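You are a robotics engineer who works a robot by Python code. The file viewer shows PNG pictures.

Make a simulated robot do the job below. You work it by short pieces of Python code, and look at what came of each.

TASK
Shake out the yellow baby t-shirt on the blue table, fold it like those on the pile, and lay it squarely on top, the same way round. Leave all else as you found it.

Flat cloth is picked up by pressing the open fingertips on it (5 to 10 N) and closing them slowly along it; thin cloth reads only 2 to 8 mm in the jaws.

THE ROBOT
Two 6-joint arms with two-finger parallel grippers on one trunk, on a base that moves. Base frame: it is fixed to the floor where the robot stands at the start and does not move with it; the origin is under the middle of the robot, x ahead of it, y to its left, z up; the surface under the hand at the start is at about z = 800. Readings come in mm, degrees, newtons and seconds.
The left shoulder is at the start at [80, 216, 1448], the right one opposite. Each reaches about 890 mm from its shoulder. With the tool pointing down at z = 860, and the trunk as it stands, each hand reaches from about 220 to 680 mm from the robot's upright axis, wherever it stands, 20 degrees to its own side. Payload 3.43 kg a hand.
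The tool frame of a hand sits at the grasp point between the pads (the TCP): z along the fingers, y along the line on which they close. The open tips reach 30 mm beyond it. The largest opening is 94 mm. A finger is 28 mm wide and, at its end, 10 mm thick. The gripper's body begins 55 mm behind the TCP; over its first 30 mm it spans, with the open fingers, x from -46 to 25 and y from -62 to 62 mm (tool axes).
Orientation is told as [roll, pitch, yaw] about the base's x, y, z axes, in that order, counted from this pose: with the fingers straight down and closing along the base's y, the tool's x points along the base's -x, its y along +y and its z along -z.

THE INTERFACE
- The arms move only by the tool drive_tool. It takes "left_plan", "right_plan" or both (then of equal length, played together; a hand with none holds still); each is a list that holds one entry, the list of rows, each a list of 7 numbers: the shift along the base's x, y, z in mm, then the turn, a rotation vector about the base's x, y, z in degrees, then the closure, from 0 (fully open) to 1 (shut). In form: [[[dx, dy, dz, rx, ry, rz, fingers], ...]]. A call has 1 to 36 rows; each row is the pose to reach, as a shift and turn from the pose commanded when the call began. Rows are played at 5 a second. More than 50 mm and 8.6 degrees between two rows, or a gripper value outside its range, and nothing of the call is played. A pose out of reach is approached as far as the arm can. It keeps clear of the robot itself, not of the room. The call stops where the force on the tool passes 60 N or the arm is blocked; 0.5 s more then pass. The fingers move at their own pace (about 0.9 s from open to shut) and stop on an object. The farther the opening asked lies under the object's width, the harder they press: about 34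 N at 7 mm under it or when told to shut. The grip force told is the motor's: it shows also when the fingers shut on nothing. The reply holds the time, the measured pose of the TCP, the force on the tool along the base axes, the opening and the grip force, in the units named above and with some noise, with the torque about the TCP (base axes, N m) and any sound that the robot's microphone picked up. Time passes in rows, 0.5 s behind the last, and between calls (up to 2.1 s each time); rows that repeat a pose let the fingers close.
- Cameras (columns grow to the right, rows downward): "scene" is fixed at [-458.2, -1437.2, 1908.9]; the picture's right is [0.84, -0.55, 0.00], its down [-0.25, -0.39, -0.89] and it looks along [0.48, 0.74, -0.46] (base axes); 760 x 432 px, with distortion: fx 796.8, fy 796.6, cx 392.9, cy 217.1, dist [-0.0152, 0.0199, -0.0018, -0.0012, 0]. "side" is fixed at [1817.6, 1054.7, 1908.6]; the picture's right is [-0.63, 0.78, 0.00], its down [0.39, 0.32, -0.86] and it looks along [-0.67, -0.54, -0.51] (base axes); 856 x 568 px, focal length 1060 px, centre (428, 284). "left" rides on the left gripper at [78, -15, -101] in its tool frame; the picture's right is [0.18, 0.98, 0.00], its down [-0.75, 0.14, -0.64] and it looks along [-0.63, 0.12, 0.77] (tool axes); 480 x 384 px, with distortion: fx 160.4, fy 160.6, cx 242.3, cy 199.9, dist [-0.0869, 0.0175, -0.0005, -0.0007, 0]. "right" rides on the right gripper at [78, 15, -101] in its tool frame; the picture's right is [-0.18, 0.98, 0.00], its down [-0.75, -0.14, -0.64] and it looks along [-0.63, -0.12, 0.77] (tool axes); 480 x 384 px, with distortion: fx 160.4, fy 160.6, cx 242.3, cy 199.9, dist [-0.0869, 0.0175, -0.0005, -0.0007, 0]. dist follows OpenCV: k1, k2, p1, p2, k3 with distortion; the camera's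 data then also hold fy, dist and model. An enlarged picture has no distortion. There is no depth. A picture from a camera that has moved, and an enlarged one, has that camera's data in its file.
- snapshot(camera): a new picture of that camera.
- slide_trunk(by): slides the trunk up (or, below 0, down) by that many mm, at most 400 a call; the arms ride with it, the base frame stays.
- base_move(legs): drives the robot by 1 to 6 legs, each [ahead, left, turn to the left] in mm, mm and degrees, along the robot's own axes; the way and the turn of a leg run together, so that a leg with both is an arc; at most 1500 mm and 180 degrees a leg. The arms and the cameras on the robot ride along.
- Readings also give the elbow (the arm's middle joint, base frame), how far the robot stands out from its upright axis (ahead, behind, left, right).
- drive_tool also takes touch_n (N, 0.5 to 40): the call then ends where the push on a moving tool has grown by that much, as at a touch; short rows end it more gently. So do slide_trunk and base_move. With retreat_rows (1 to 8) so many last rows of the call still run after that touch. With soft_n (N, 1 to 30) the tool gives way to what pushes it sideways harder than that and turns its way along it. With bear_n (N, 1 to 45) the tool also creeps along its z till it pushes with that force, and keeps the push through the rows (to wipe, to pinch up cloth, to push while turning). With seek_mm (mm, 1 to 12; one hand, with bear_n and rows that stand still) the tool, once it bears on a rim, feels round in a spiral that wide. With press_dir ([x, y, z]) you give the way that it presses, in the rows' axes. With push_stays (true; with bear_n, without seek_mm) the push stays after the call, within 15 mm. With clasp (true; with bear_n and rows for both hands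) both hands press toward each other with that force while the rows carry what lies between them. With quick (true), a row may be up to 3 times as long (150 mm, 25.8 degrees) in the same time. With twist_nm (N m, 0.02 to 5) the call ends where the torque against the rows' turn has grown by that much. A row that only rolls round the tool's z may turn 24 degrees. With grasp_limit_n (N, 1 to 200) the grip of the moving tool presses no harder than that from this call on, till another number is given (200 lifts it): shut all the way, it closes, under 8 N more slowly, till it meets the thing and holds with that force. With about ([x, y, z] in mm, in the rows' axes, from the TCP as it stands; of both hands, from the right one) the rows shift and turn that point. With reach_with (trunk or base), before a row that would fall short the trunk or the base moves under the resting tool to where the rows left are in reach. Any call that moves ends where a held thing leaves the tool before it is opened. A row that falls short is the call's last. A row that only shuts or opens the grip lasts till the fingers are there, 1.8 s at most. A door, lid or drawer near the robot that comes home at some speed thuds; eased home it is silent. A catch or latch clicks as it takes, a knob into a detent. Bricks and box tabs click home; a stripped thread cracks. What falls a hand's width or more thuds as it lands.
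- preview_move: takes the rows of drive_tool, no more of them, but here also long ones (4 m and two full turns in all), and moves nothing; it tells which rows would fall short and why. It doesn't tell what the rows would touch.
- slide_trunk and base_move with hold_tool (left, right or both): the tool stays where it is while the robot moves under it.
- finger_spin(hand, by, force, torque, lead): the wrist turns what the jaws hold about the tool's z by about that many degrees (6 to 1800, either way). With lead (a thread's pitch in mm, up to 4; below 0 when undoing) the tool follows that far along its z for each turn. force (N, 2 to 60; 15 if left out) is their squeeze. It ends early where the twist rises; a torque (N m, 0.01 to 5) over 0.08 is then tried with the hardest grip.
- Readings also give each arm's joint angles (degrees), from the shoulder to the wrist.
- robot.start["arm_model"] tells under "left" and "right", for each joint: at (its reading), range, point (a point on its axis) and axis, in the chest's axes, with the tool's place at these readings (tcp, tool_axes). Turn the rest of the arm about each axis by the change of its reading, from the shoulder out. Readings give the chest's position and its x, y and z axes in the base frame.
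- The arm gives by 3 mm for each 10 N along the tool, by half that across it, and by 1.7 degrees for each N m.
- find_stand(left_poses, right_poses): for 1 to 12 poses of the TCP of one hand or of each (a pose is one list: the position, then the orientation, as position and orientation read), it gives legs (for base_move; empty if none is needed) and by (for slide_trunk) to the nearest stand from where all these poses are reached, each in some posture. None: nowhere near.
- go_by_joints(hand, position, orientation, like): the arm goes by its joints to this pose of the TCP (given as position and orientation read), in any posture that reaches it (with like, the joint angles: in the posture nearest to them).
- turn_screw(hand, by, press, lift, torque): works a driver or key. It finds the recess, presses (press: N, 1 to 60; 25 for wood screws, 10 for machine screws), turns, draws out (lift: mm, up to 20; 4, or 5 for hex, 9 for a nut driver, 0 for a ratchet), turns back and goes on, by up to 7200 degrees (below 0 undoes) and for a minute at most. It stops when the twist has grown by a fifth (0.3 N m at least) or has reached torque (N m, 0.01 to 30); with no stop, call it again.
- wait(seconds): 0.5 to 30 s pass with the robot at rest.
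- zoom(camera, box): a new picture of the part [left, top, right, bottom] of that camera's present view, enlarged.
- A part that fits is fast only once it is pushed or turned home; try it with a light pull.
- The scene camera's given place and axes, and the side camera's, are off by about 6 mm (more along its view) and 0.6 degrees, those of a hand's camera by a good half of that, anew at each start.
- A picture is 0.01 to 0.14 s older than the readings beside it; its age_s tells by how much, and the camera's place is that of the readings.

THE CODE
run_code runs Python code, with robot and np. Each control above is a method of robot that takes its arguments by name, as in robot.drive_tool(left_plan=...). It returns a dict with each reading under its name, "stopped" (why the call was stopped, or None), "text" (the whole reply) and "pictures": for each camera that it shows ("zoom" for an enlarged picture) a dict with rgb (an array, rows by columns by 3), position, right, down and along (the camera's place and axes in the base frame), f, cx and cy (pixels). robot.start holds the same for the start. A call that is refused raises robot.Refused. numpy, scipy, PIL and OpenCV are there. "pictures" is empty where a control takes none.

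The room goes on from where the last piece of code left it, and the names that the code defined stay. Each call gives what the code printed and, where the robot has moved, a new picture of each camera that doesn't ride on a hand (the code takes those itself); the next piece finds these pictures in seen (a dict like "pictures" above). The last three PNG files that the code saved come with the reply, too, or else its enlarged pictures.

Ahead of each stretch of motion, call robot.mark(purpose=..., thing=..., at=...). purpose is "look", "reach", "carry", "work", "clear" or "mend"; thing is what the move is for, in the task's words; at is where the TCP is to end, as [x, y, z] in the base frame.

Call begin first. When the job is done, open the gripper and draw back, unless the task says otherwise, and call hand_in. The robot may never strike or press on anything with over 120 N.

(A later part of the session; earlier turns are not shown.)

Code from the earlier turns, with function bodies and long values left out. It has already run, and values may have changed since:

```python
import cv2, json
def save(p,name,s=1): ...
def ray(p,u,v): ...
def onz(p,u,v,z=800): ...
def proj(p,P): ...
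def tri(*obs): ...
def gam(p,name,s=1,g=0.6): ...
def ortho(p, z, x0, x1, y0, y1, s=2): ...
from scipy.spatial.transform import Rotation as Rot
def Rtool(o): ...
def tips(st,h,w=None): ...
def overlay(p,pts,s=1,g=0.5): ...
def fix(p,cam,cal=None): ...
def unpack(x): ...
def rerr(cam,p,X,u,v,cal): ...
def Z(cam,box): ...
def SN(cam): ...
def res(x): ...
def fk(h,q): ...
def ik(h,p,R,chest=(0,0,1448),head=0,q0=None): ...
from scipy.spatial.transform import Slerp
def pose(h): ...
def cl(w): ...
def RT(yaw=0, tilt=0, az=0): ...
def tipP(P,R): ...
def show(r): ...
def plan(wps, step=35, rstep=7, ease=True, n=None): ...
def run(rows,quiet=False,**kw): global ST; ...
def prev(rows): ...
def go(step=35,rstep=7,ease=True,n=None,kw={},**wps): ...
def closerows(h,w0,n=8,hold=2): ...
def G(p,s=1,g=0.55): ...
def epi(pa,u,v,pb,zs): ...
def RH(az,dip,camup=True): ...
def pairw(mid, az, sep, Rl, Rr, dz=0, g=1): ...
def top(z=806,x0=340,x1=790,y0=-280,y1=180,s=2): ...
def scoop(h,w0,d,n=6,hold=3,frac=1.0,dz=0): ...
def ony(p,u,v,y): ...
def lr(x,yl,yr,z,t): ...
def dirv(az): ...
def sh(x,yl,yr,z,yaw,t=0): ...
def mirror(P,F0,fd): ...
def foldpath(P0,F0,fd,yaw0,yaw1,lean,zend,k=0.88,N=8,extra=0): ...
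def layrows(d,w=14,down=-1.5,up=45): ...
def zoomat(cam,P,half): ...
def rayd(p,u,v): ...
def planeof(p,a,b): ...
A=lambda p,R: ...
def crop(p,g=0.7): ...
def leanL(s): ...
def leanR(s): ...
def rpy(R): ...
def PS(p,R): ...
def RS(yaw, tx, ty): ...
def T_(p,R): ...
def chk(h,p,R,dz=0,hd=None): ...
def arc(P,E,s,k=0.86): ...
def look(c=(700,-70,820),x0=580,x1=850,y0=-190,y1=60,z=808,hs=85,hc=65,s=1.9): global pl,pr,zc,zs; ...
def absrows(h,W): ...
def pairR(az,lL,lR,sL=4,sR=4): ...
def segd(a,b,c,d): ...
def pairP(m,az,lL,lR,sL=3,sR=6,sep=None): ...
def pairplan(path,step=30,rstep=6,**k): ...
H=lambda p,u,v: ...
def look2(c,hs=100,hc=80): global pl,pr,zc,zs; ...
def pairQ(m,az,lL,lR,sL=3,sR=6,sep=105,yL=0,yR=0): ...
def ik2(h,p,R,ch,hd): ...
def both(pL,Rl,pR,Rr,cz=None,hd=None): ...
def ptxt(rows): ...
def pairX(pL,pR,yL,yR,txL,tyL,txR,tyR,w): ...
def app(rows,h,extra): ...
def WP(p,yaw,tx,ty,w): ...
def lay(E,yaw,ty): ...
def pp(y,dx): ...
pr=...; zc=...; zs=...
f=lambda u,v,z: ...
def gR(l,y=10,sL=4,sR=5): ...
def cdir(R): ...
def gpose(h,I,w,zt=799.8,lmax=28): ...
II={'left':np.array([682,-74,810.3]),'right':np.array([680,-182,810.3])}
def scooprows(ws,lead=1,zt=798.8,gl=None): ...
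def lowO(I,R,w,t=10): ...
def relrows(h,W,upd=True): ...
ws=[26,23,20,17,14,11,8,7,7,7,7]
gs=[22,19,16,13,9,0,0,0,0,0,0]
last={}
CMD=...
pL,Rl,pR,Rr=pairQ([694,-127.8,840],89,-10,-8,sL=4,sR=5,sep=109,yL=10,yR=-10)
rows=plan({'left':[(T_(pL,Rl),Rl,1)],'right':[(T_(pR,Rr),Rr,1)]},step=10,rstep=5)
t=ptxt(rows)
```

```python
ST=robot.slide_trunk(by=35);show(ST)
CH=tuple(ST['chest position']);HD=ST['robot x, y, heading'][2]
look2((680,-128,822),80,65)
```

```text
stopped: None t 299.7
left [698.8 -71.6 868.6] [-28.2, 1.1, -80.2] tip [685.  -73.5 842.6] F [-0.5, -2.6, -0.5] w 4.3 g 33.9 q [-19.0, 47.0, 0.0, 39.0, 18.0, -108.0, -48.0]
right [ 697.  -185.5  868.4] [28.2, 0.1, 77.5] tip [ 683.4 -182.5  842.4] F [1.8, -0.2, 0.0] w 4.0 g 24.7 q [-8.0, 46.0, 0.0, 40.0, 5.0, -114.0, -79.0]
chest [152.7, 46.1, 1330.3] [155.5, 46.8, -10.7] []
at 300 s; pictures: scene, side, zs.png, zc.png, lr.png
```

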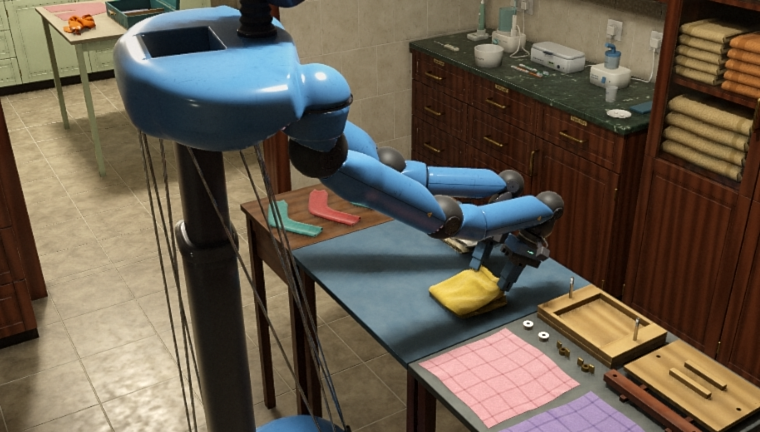

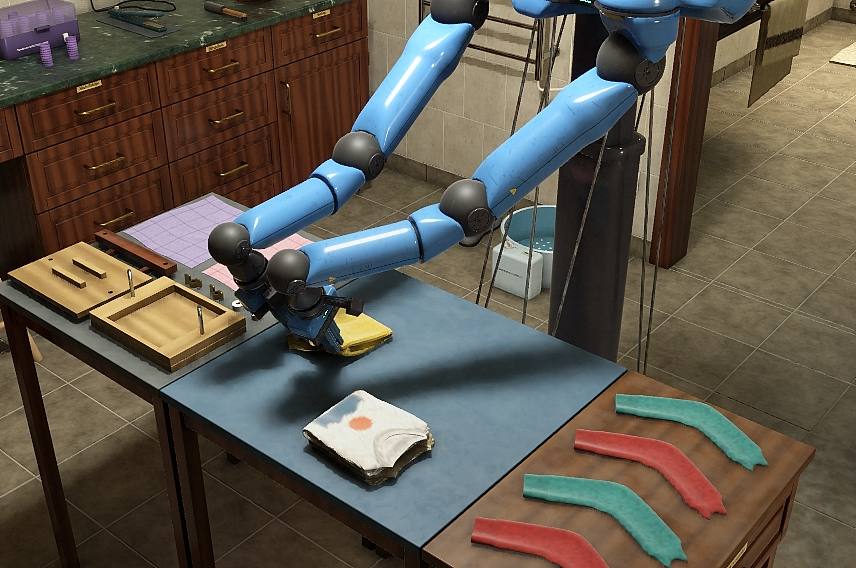

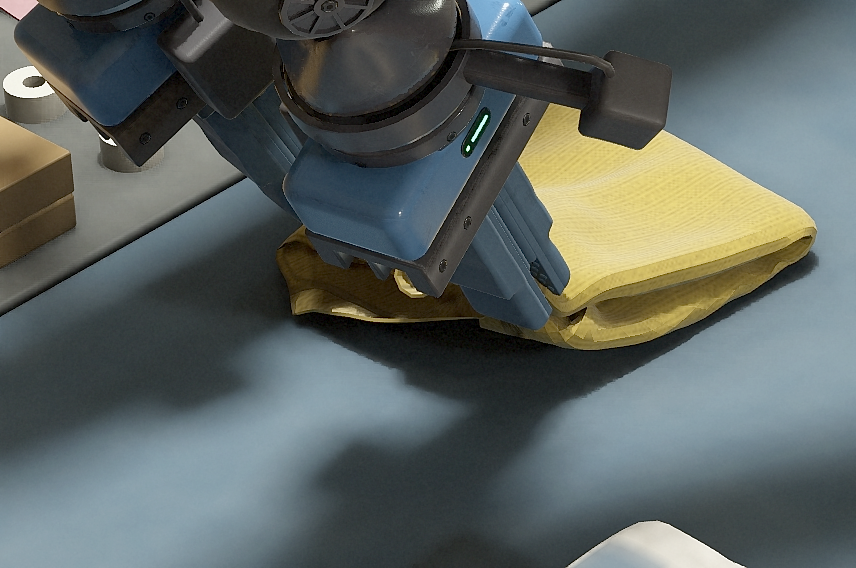

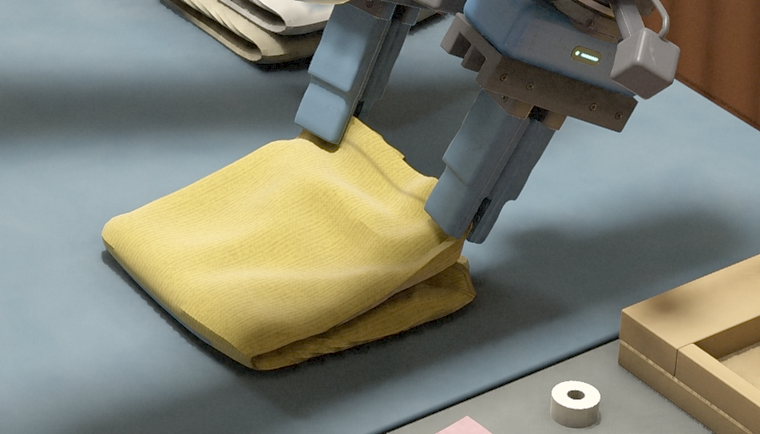

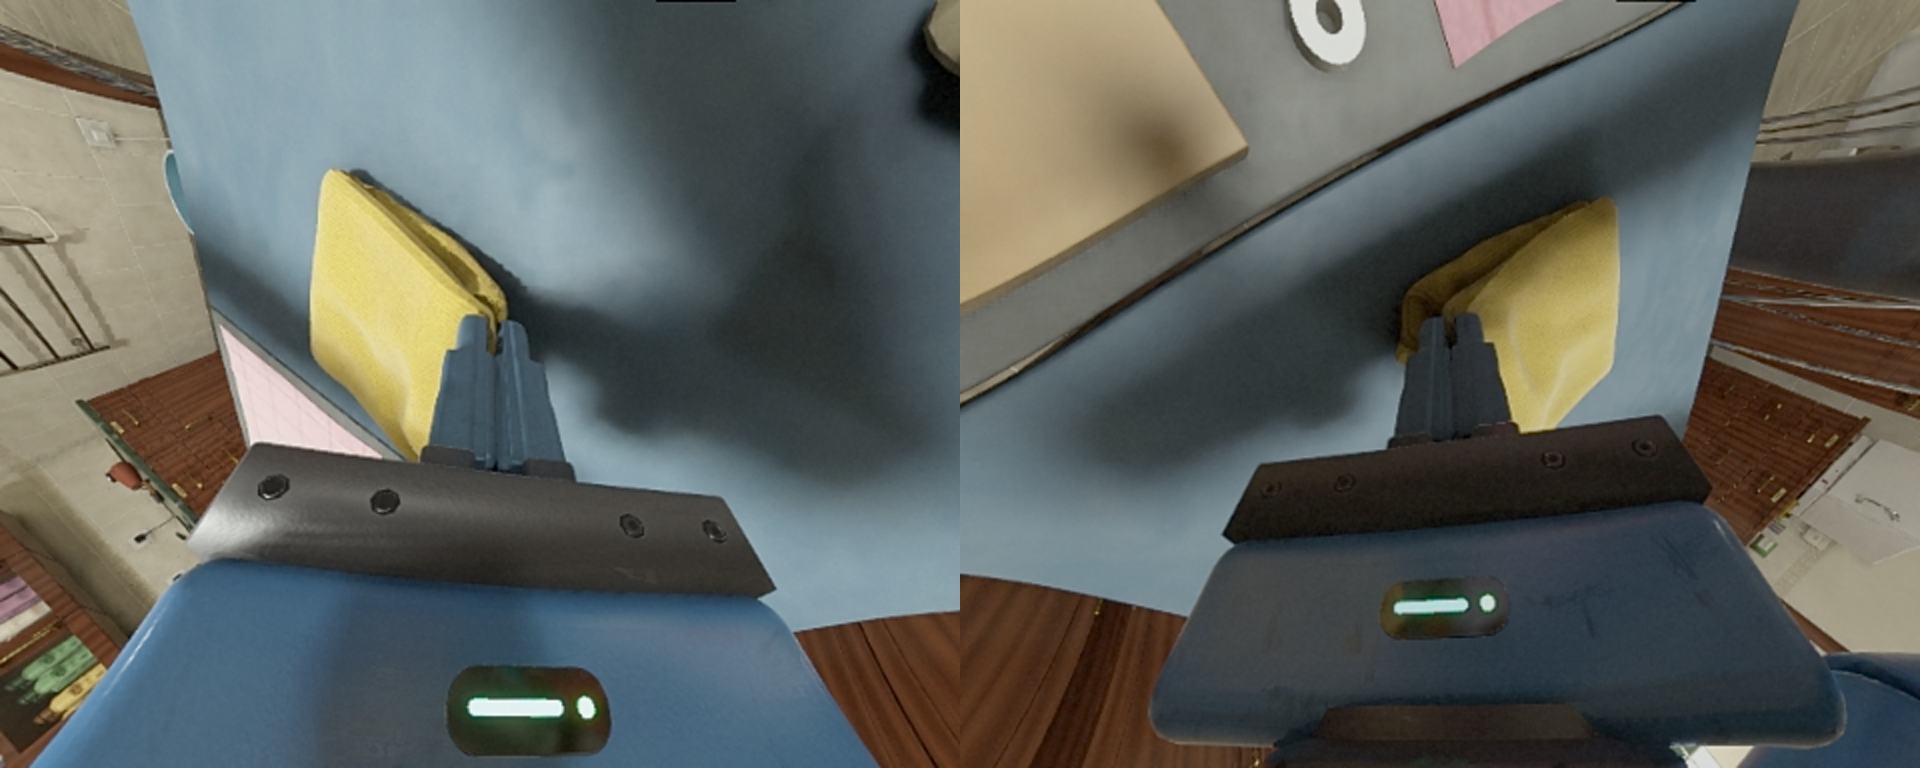

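```python
za=zoomat('side',(690,-85,835),45);zb=zoomat('scene',(690,-170,820),42)
save({'rgb':np.hstack([G(za,1.1,.5),cv2.resize(G(zb,1,.5),(1099,625))])},'za.png')
zl=Z('left',[200,110,300,200]);zr=Z('right',[185,110,285,200])
save({'rgb':np.hstack([G(zl,2,.55),G(zr,2,.45)])},'zl.png')
print(tri((zs,293,313),H(pr,1398-960,360)))
print(onz(zs,293,313,802),onz(zc,475,296,804),onz(zc,467,258,808))
```

```text
(array([ 707.6, -170.2,  806.4]), [0.7, 0.7])
[ 703.99179437 -175.13811196  802.        ] [ 691.79466787 -194.22047557  804.        ] [ 707.85728901 -168.47218733  808.        ]
at 300 s; pictures: zl.png
```

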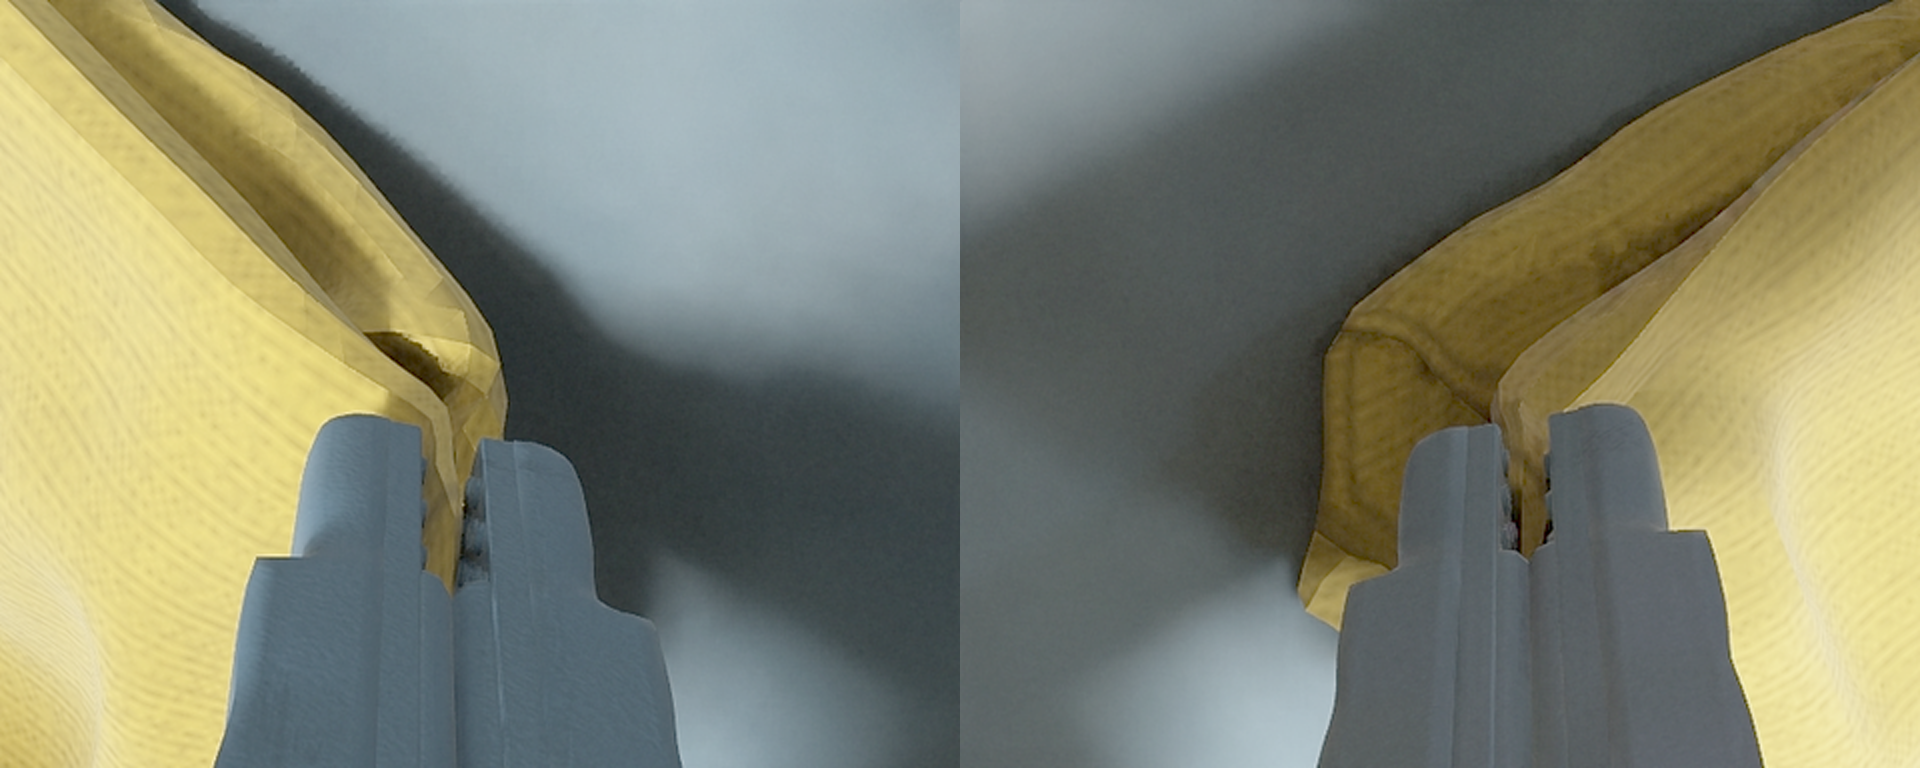

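```python
save({'rgb':np.hstack([G(za,1.1,.5),cv2.resize(G(zb,1,.5),(1099,625))])},'za2.png')
```

```text
at 300 s; pictures: none, as the robot has not moved
```

```python
gam(za,'za3.png',1.3,.5);gam(zb,'zb3.png',1.4,.5)
```

```text
at 300 s; pictures: za3.png, zb3.png
```

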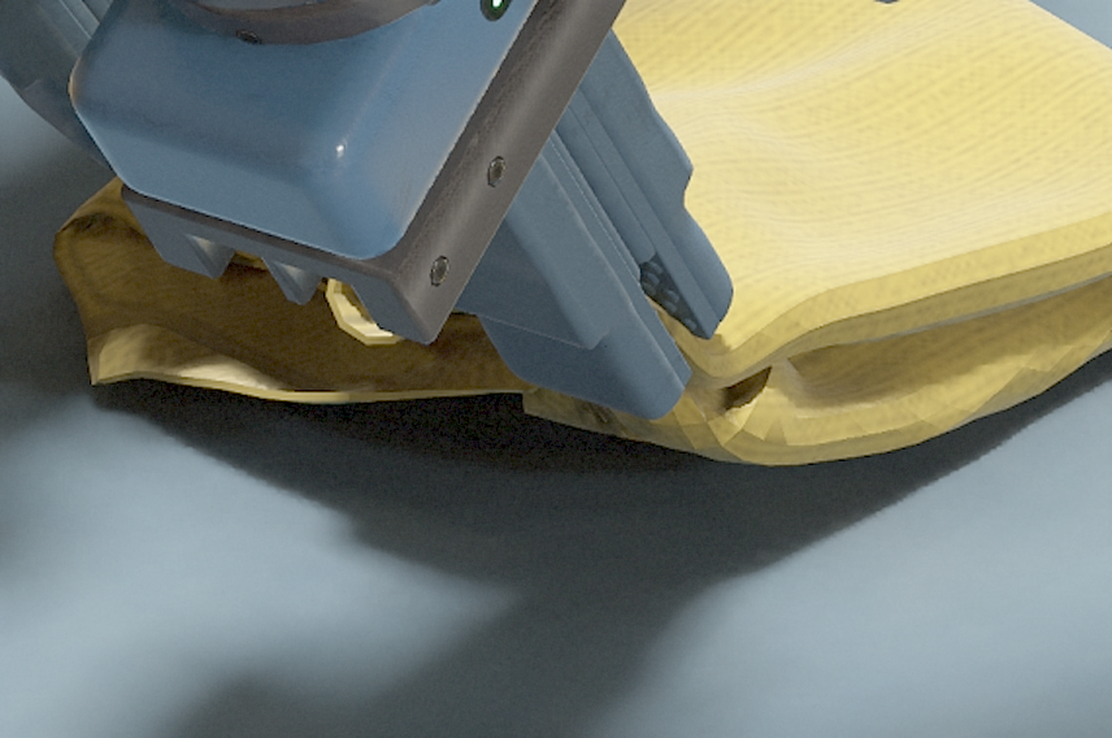

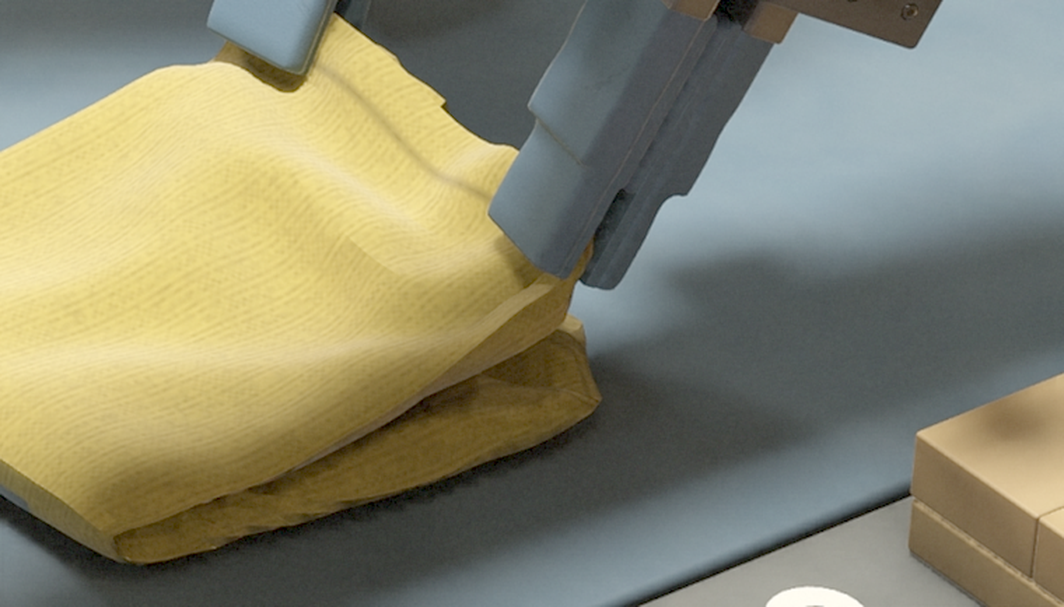

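```python
robot.mark(purpose='mend',thing='set the open end of the yellow t-shirt down to regrip all layers',at=[700,-128,852])
for w in (66,40,20,8):
    a=gpose('left',np.array([664,-76,809.]),w);b=gpose('right',np.array([663,-180,809.]),w);print(w,round(a[2],1));both(a[0],a[1],b[0],b[1])
W={}
for h,y,s in (('left',-73.5,1),('right',-182.5,-1)):
    R1=gR(24)[h];R2=gR(18)[h];R3=gR(8)[h]
    W[h]=[(T_([686,y,817],R1),R1,1),(T_([686,y,815],R1),R1,cl(12)),(T_([690,y+s*1,818],R2),R2,cl(40)),(T_([697,y+s*3,826],R3),R3,cl(66))]
rows=plan(W,step=9,rstep=3.5)
for h in rows: rows[h]=np.vstack([rows[h],rows[h][-1]])
t=ptxt(rows);print(len(rows['left']),t[:300])
if t.startswith('every row'):
    run(rows);look((690,-128,812),600,790,-240,-20,806,72,60,2.1)
```

```text
66 5.9
[696. -71. 805.] [ 695. -186.  805.] L [ 65.   7. -99. -46.] 0.0 R [  69.    5. -104.  -81.] 0.0 clear 152
40 9.5
[683. -73. 806.] [ 682. -184.  806.] L [  64.    9. -101.  -46.] 0.0 R [  68.    5. -107.  -80.] 0.0 clear 147
20 17.1
[673. -74. 806.] [ 672. -182.  806.] L [  56.   13. -104.  -46.] 0.0 R [  61.    5. -110.  -80.] 0.0 clear 144
8 28.0
[667. -75. 807.] [ 666. -181.  807.] L [  35.   18. -103.  -48.] 0.0 R [  39.    5. -110.  -79.] 0.0 clear 142
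10 every row is in reach
stopped: None t 302.1
left [701.2 -68.4 855.1] [-8.9, -2.6, -80.4] tip [696.9 -70.5 826. ] F [-0.2, -2.6, -0.5] w 66.1 g 0.0 q [-22.0, 33.0, 0.0, 66.0, 8.0, -104.0, -46.0]
right [ 701.2 -188.4  854.9] [8.7, -3.2, 78.6] tip [ 697.1 -185.9  825.8] F [2.3, 0.5, 0.1] w 65.5 g 0.0 q [-8.0, 31.0, 0.0, 69.0, 5.0, -108.0, -80.0]
chest [153.3, 45.9, 1330.3] [155.5, 46.8, -10.7] []
at 302 s; pictures: scene, side, lr.png, z.png, o.png
```

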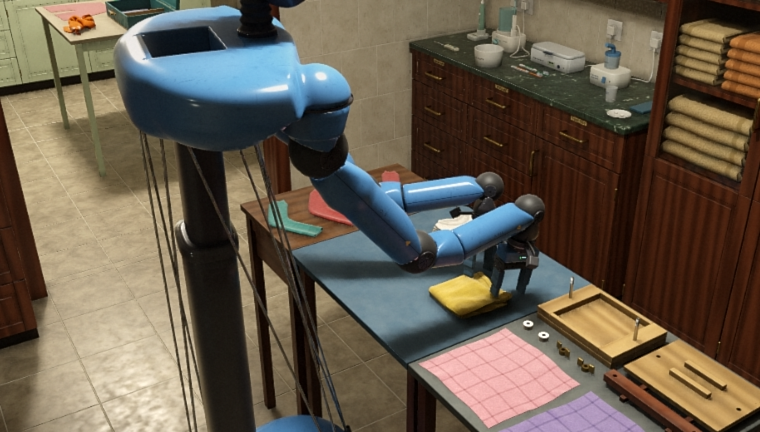

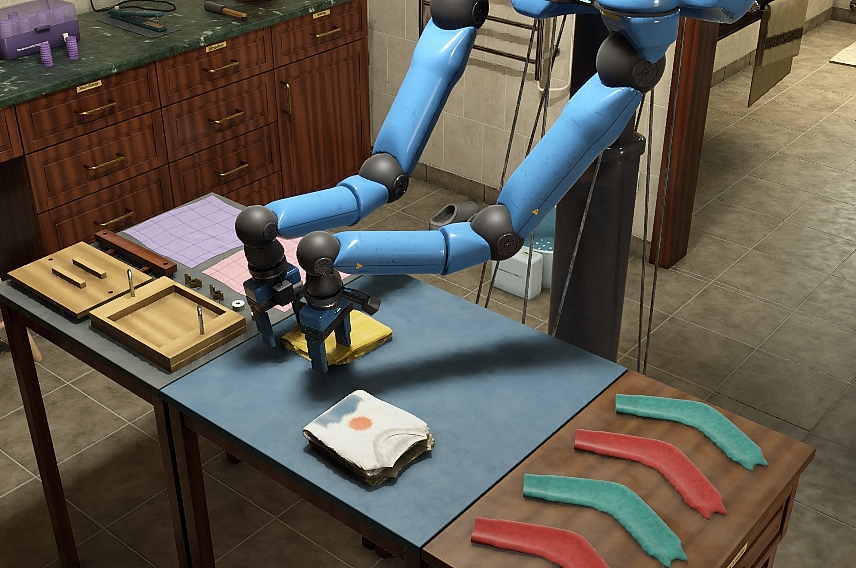

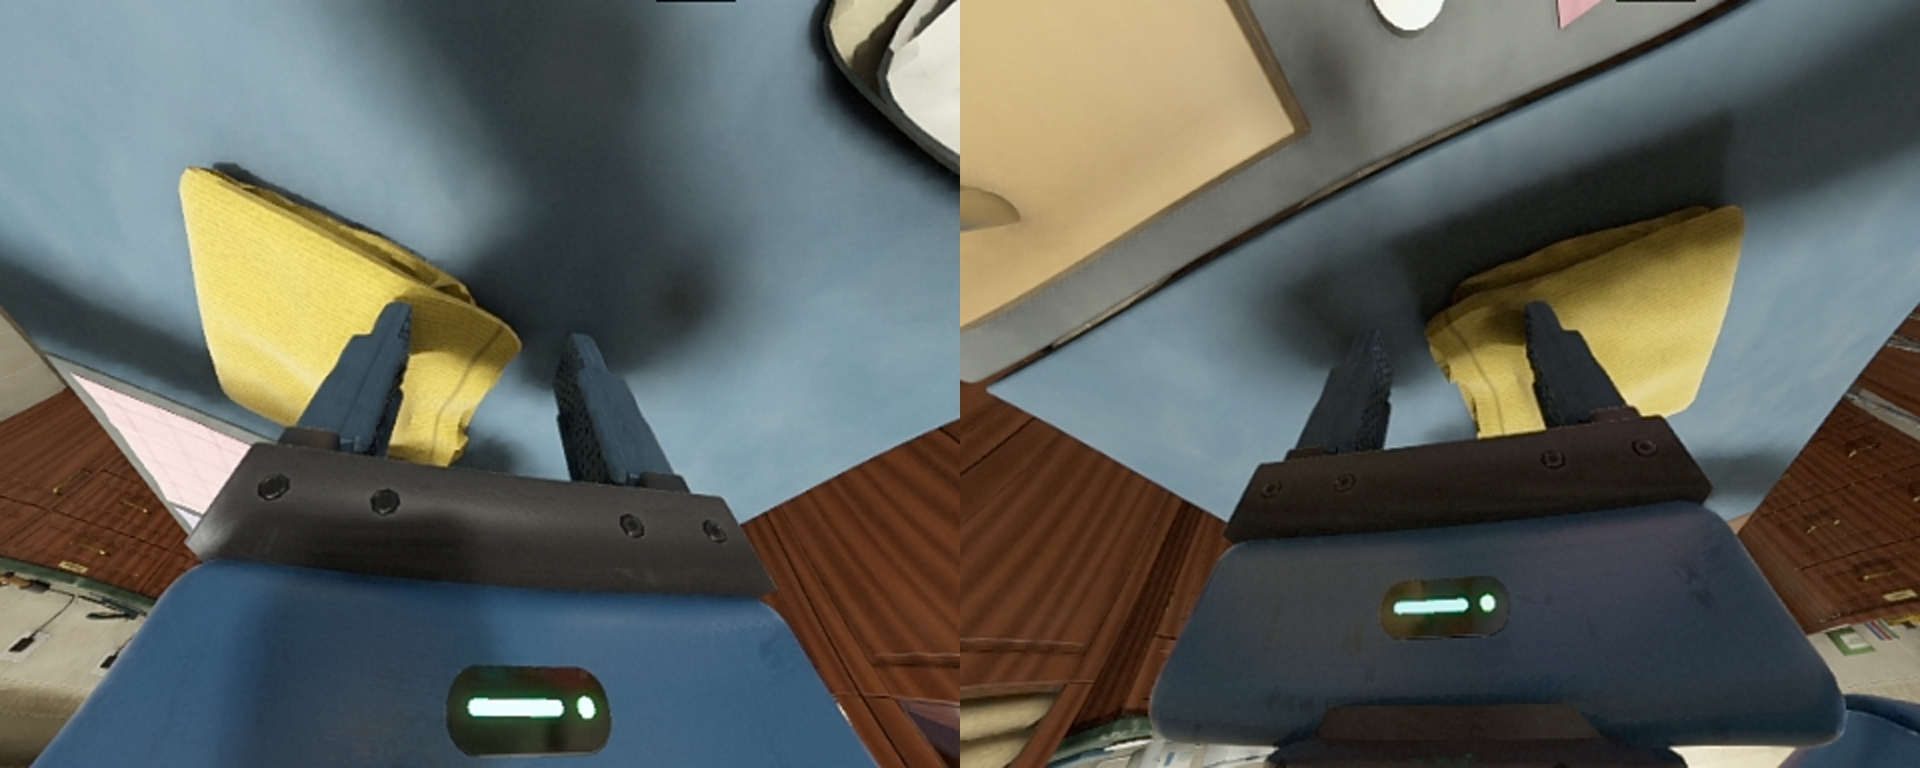

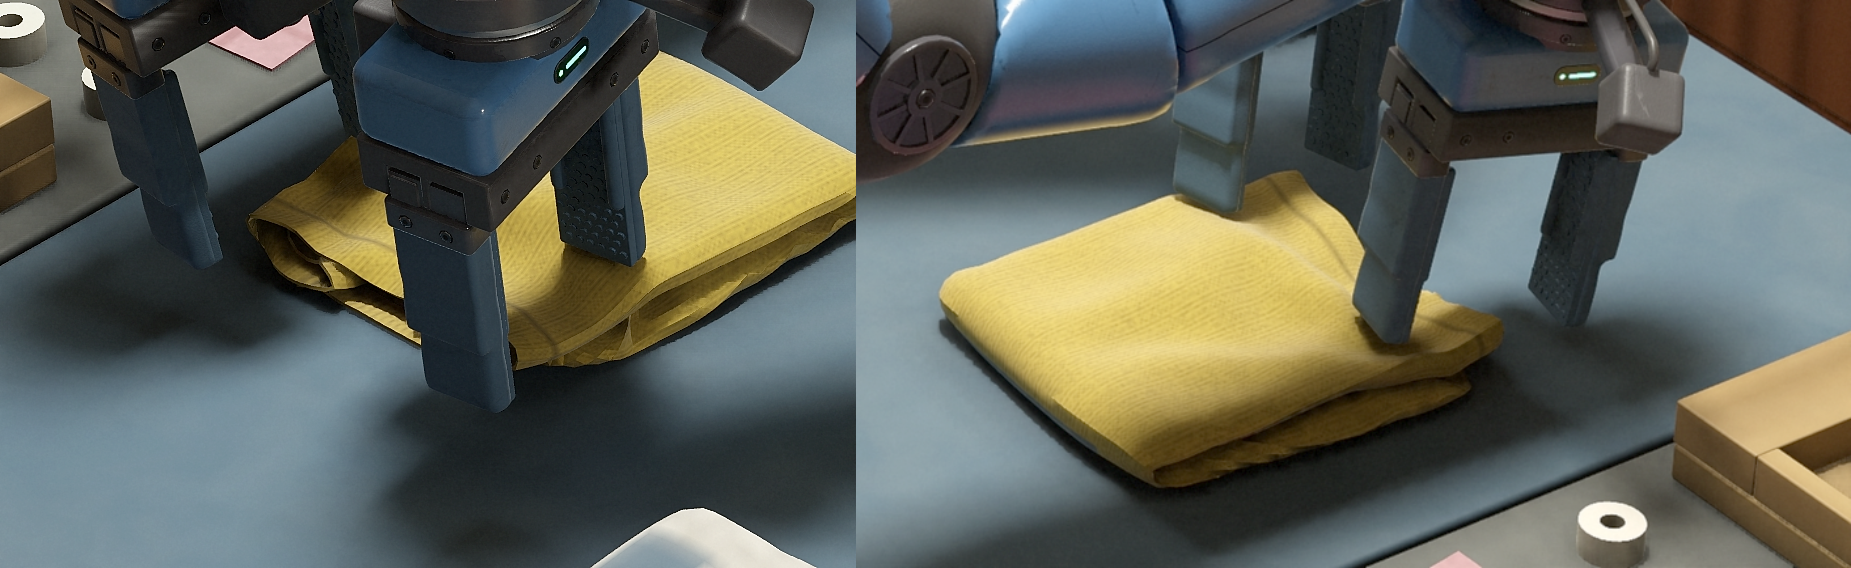

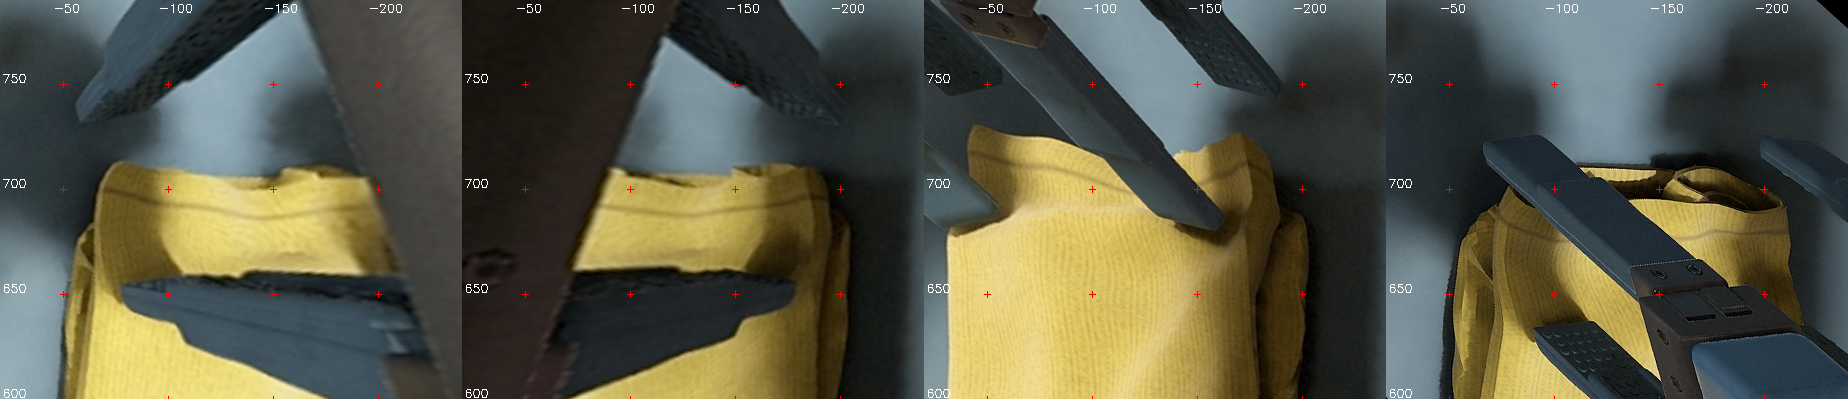

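```python
robot.mark(purpose='mend',thing='pin the yellow t-shirt for a deeper grip of its open end',at=[697,-128,836])
def ipose(h,I,w,l):
    R=gR(l)[h];return np.array(I,float)+cdir(R)*w/2,R
W={};last={}
for h,y in (('left',-77),('right',-180)):
    L=[ipose(h,[675,y,827],66,6),ipose(h,[673,y,817],66,5),ipose(h,[666,y,814.5],66,5),ipose(h,[662,y,813],66,5),ipose(h,[661,y,808.5],66,5)]
    W[h]=[(T_(p,R),R,cl(66)) for p,R in L];last[h]=L[-1]
rows=plan(W,step=5,rstep=3.5)
for h in rows: rows[h]=np.vstack([rows[h],rows[h][-1],rows[h][-1]])
t=ptxt(rows);print(len(rows['left']),t[:300])
def inner():
    for h in ('left','right'):
        p,R=pose(h);tip=p+29.5*R[:,2];w=ST[h+'_width'];c=cdir(R)
        print(h,'I',(tip-c*w/2).round(1),'O',(tip+c*w/2).round(1),'low',round(lowO(tip-c*w/2,R,w,8),1))
if t.startswith('every row'):
    run(rows);CMD=last;inner();look((690,-128,812),600,790,-240,-20,806,72,60,2.1)
```

```text
11 every row is in reach
stopped: None t 304.3
left [695.3 -70.2 835.6] [-5.5, -2.7, -80.6] tip [692.7 -72.  806.3] F [-0.1, -0.6, 3.8] w 66.1 g 0.0 q [-23.0, 30.0, 0.0, 67.0, 6.0, -99.0, -46.0]
right [ 696.  -189.   835.6] [6.1, -4.4, 78.4] tip [ 693.4 -186.2  806.4] F [1.7, 0.0, 2.9] w 65.7 g 0.0 q [-8.0, 28.0, 0.0, 70.0, 5.0, -104.0, -81.0]
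chest [152.8, 46.2, 1330.3] [155.5, 46.8, -10.7] []
left I [660.3 -77.3 809.4] O [725.2 -66.8 803.1] low 801.7
right I [ 661.3 -179.9  809.8] O [ 725.4 -192.5  802.9] low 801.0
at 304 s; pictures: scene, side, lr.png, z.png, o.png
```

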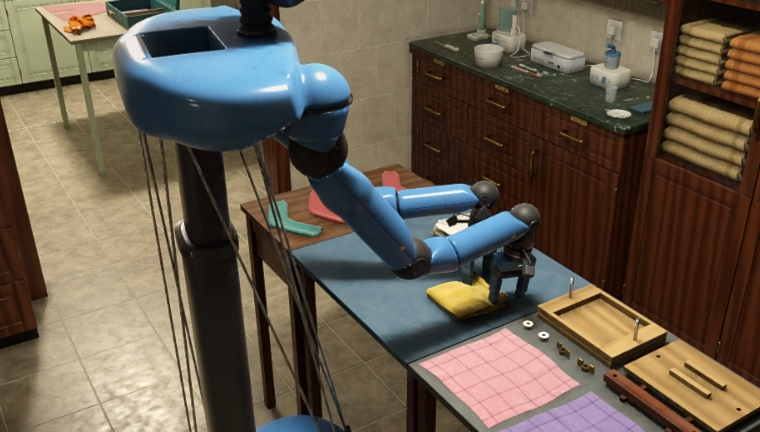

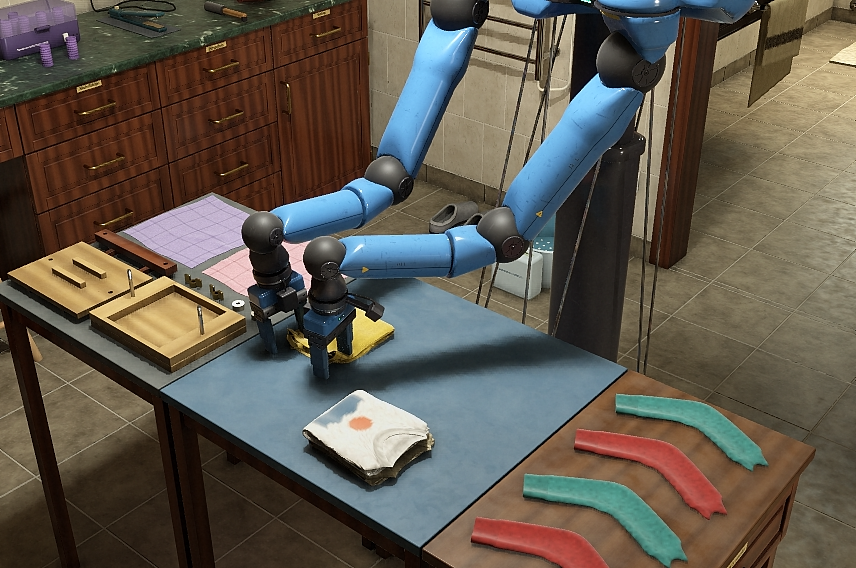

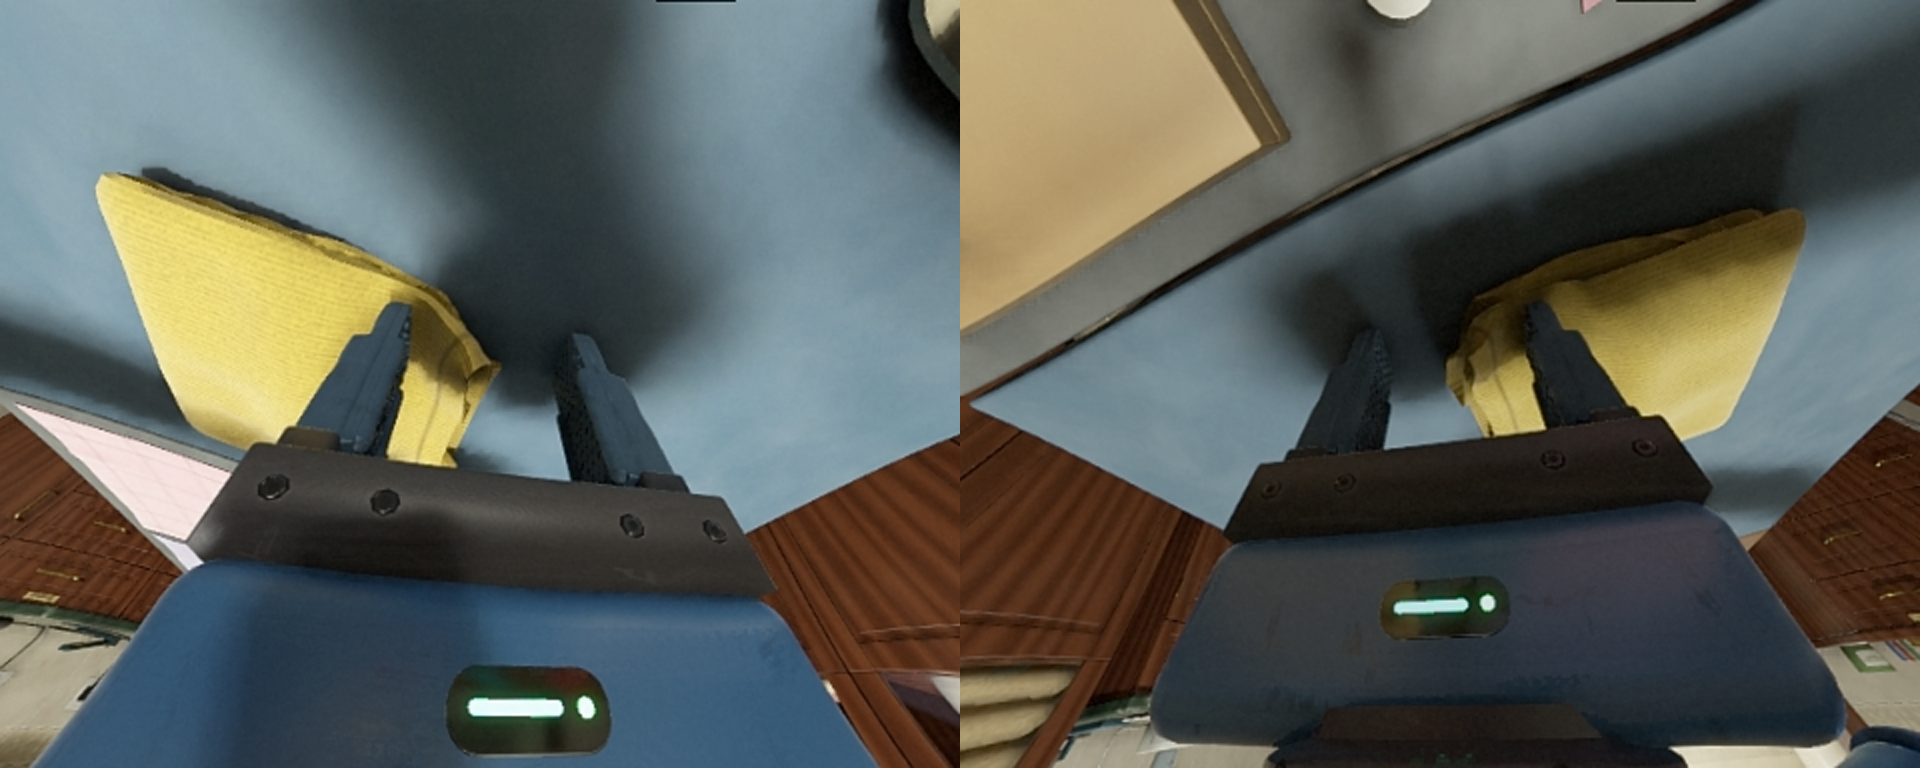

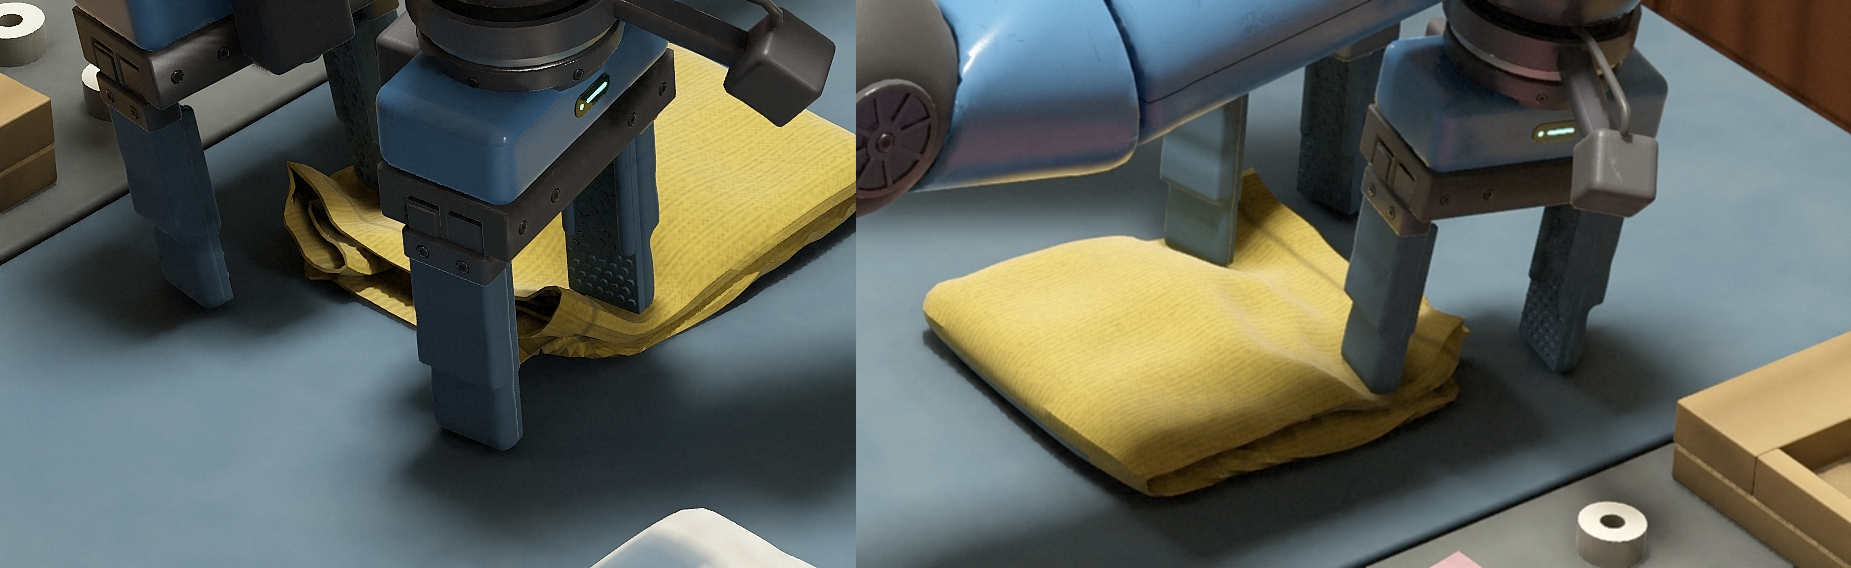

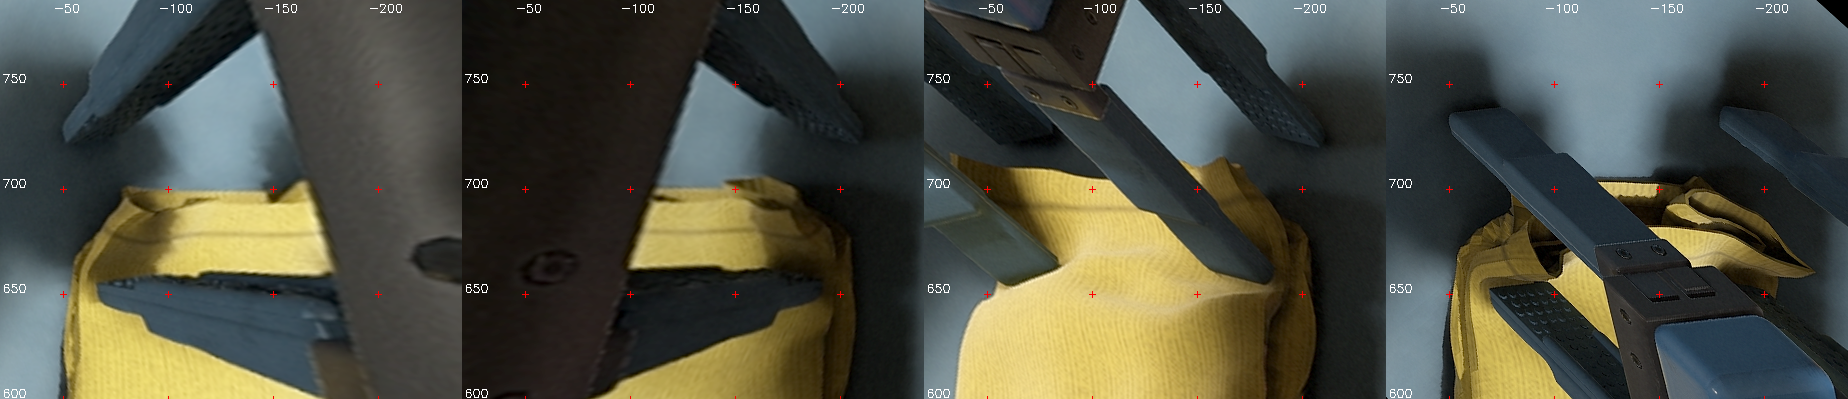

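```python
def gR(l,y=4,sL=1.5,sR=2.5):
    _,Rl,_,Rr=pairQ([0,0,0],89.5,-l,-l,sL=sL,sR=sR,yL=y,yR=-y);return {'left':Rl,'right':Rr}
rows={};last={}
for h,y in (('left',-77),('right',-180)):
    R0=CMD[h][1];p1,R1=ipose(h,[661,y,806],58,3.5);Wp=[]
    I0=CMD[h][0]-cdir(R0)*33
    for s,w,g in ((.33,65,62),(.67,62,58),(1,58,58),(1,58,58),(1,58,58)):
        R=Slerp([0,1],Rot.from_matrix([R0,R1]))(s).as_matrix();I=I0+(np.array([661,y,806])-I0)*s
        Wp.append((I+cdir(R)*w/2,R,cl(g)))
    rows[h]=relrows(h,Wp);last[h]=Wp[-1][:2]
t=ptxt(rows);print(t[:300])
if t.startswith('every row'):
    run(rows);CMD=last;inner();look2((690,-128,812),60,52)
```

```text
left hand would fall short: row 2 (row 2: the arm would meet the other arm; short by 7.0 mm and 11.0 degrees; another posture of the arm reaches the last pose; with reach_with the robot looks for a place from which the rows are in reach)
right hand would fall short: row 2 (row 2: the arm would meet
at 304 s; pictures: scene, side
```

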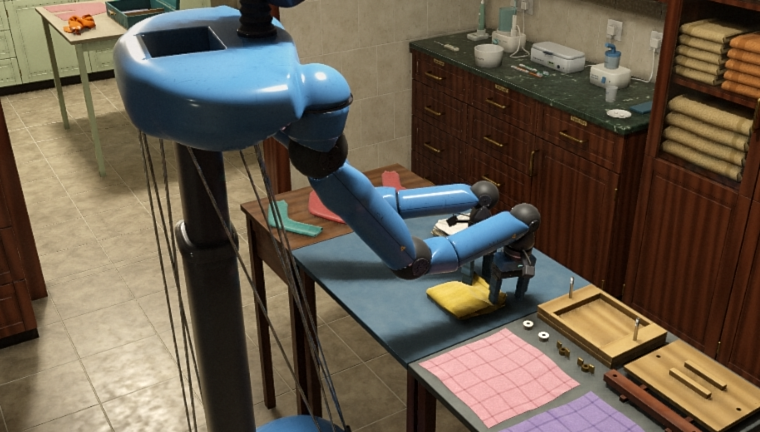

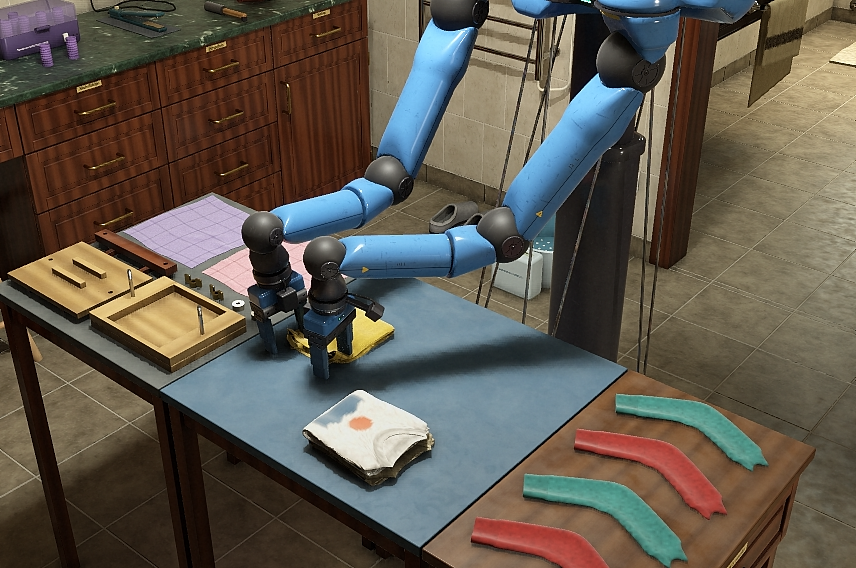

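```python
def mk(y,sL,sR):
    def g(l):
        _,Rl,_,Rr=pairQ([0,0,0],89,-l,-l,sL=sL,sR=sR,yL=y,yR=-y);return {'left':Rl,'right':Rr}
    return g
for y,sL,sR in ((10,4,5),(7,4,5),(5,4,5),(5,3,4),(7,3,4),(10,3,4),(5,4.5,5.5)):
    gR=mk(y,sL,sR);rows={}
    for h,yy in (('left',-77),('right',-180)):
        Wp=[]
        for w,l in ((58,4),(58,7),(40,10),(28,14),(18,19),(8,24)):
            p,R=ipose(h,[661,yy,809],w,l);Wp.append((p,R,cl(w)))
        rows[h]=relrows(h,Wp)
    print(y,sL,sR,ptxt(rows)[:110])
```

```text
10 4 5 every row is in reach
7 4 5 every row is in reach
5 4 5 every row is in reach
5 3 4 every row is in reach
7 3 4 every row is in reach
10 3 4 every row is in reach
5 4.5 5.5 every row is in reach
at 304 s; pictures: scene, side
```

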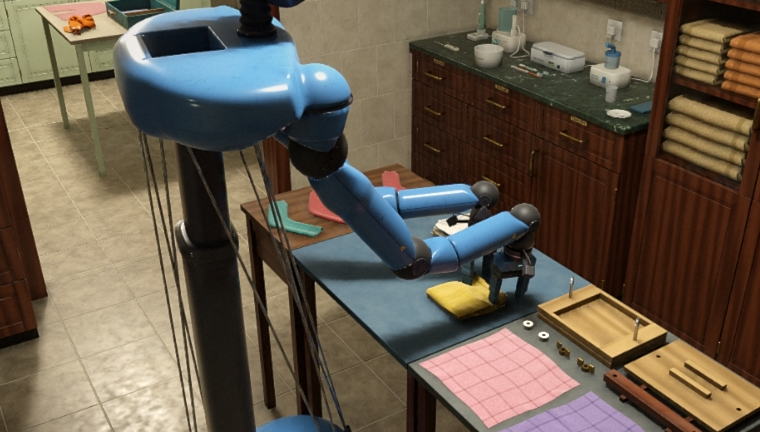

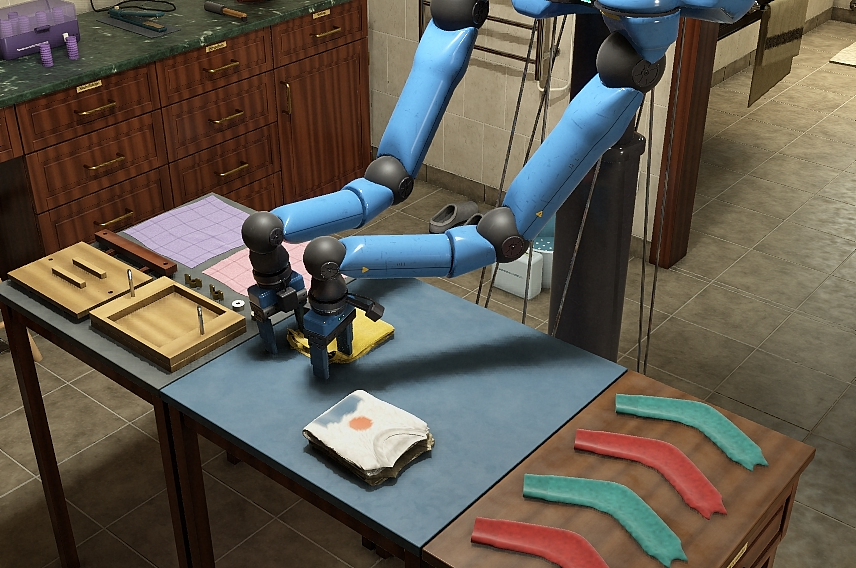

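```python
gR=mk(6,3,4)
rows={};last={}
for h,y in (('left',-77),('right',-180)):
    R0=CMD[h][1];p1,R1=ipose(h,[661,y,806],58,3.5);Wp=[]
    I0=CMD[h][0]-cdir(R0)*33
    for s,w,g in ((.33,65,62),(.67,62,58),(1,58,58),(1,58,58),(1,58,58)):
        R=Slerp([0,1],Rot.from_matrix([R0,R1]))(s).as_matrix();I=I0+(np.array([661,y,806])-I0)*s
        Wp.append((I+cdir(R)*w/2,R,cl(g)))
    rows[h]=relrows(h,Wp);last[h]=Wp[-1][:2]
t=ptxt(rows);print(t[:300])
if t.startswith('every row'):
    run(rows);CMD=last;inner();look2((690,-128,812),60,52)
```

```text
every row is in reach
Traceback (most recent call last):
  File "code151", line 12, in <module>
    run(rows);CMD=last;inner();look2((690,-128,812),60,52)
    ~~~^^^^^^
  File "code10", line 43, in run
    r=robot.drive_tool(**{h+'_plan':[np.round(v,3).tolist()] for h,v in rows.items()},**kw)
Refused: row 1 steps farther than a row can; nothing moved
at 304 s; pictures: scene, side
```

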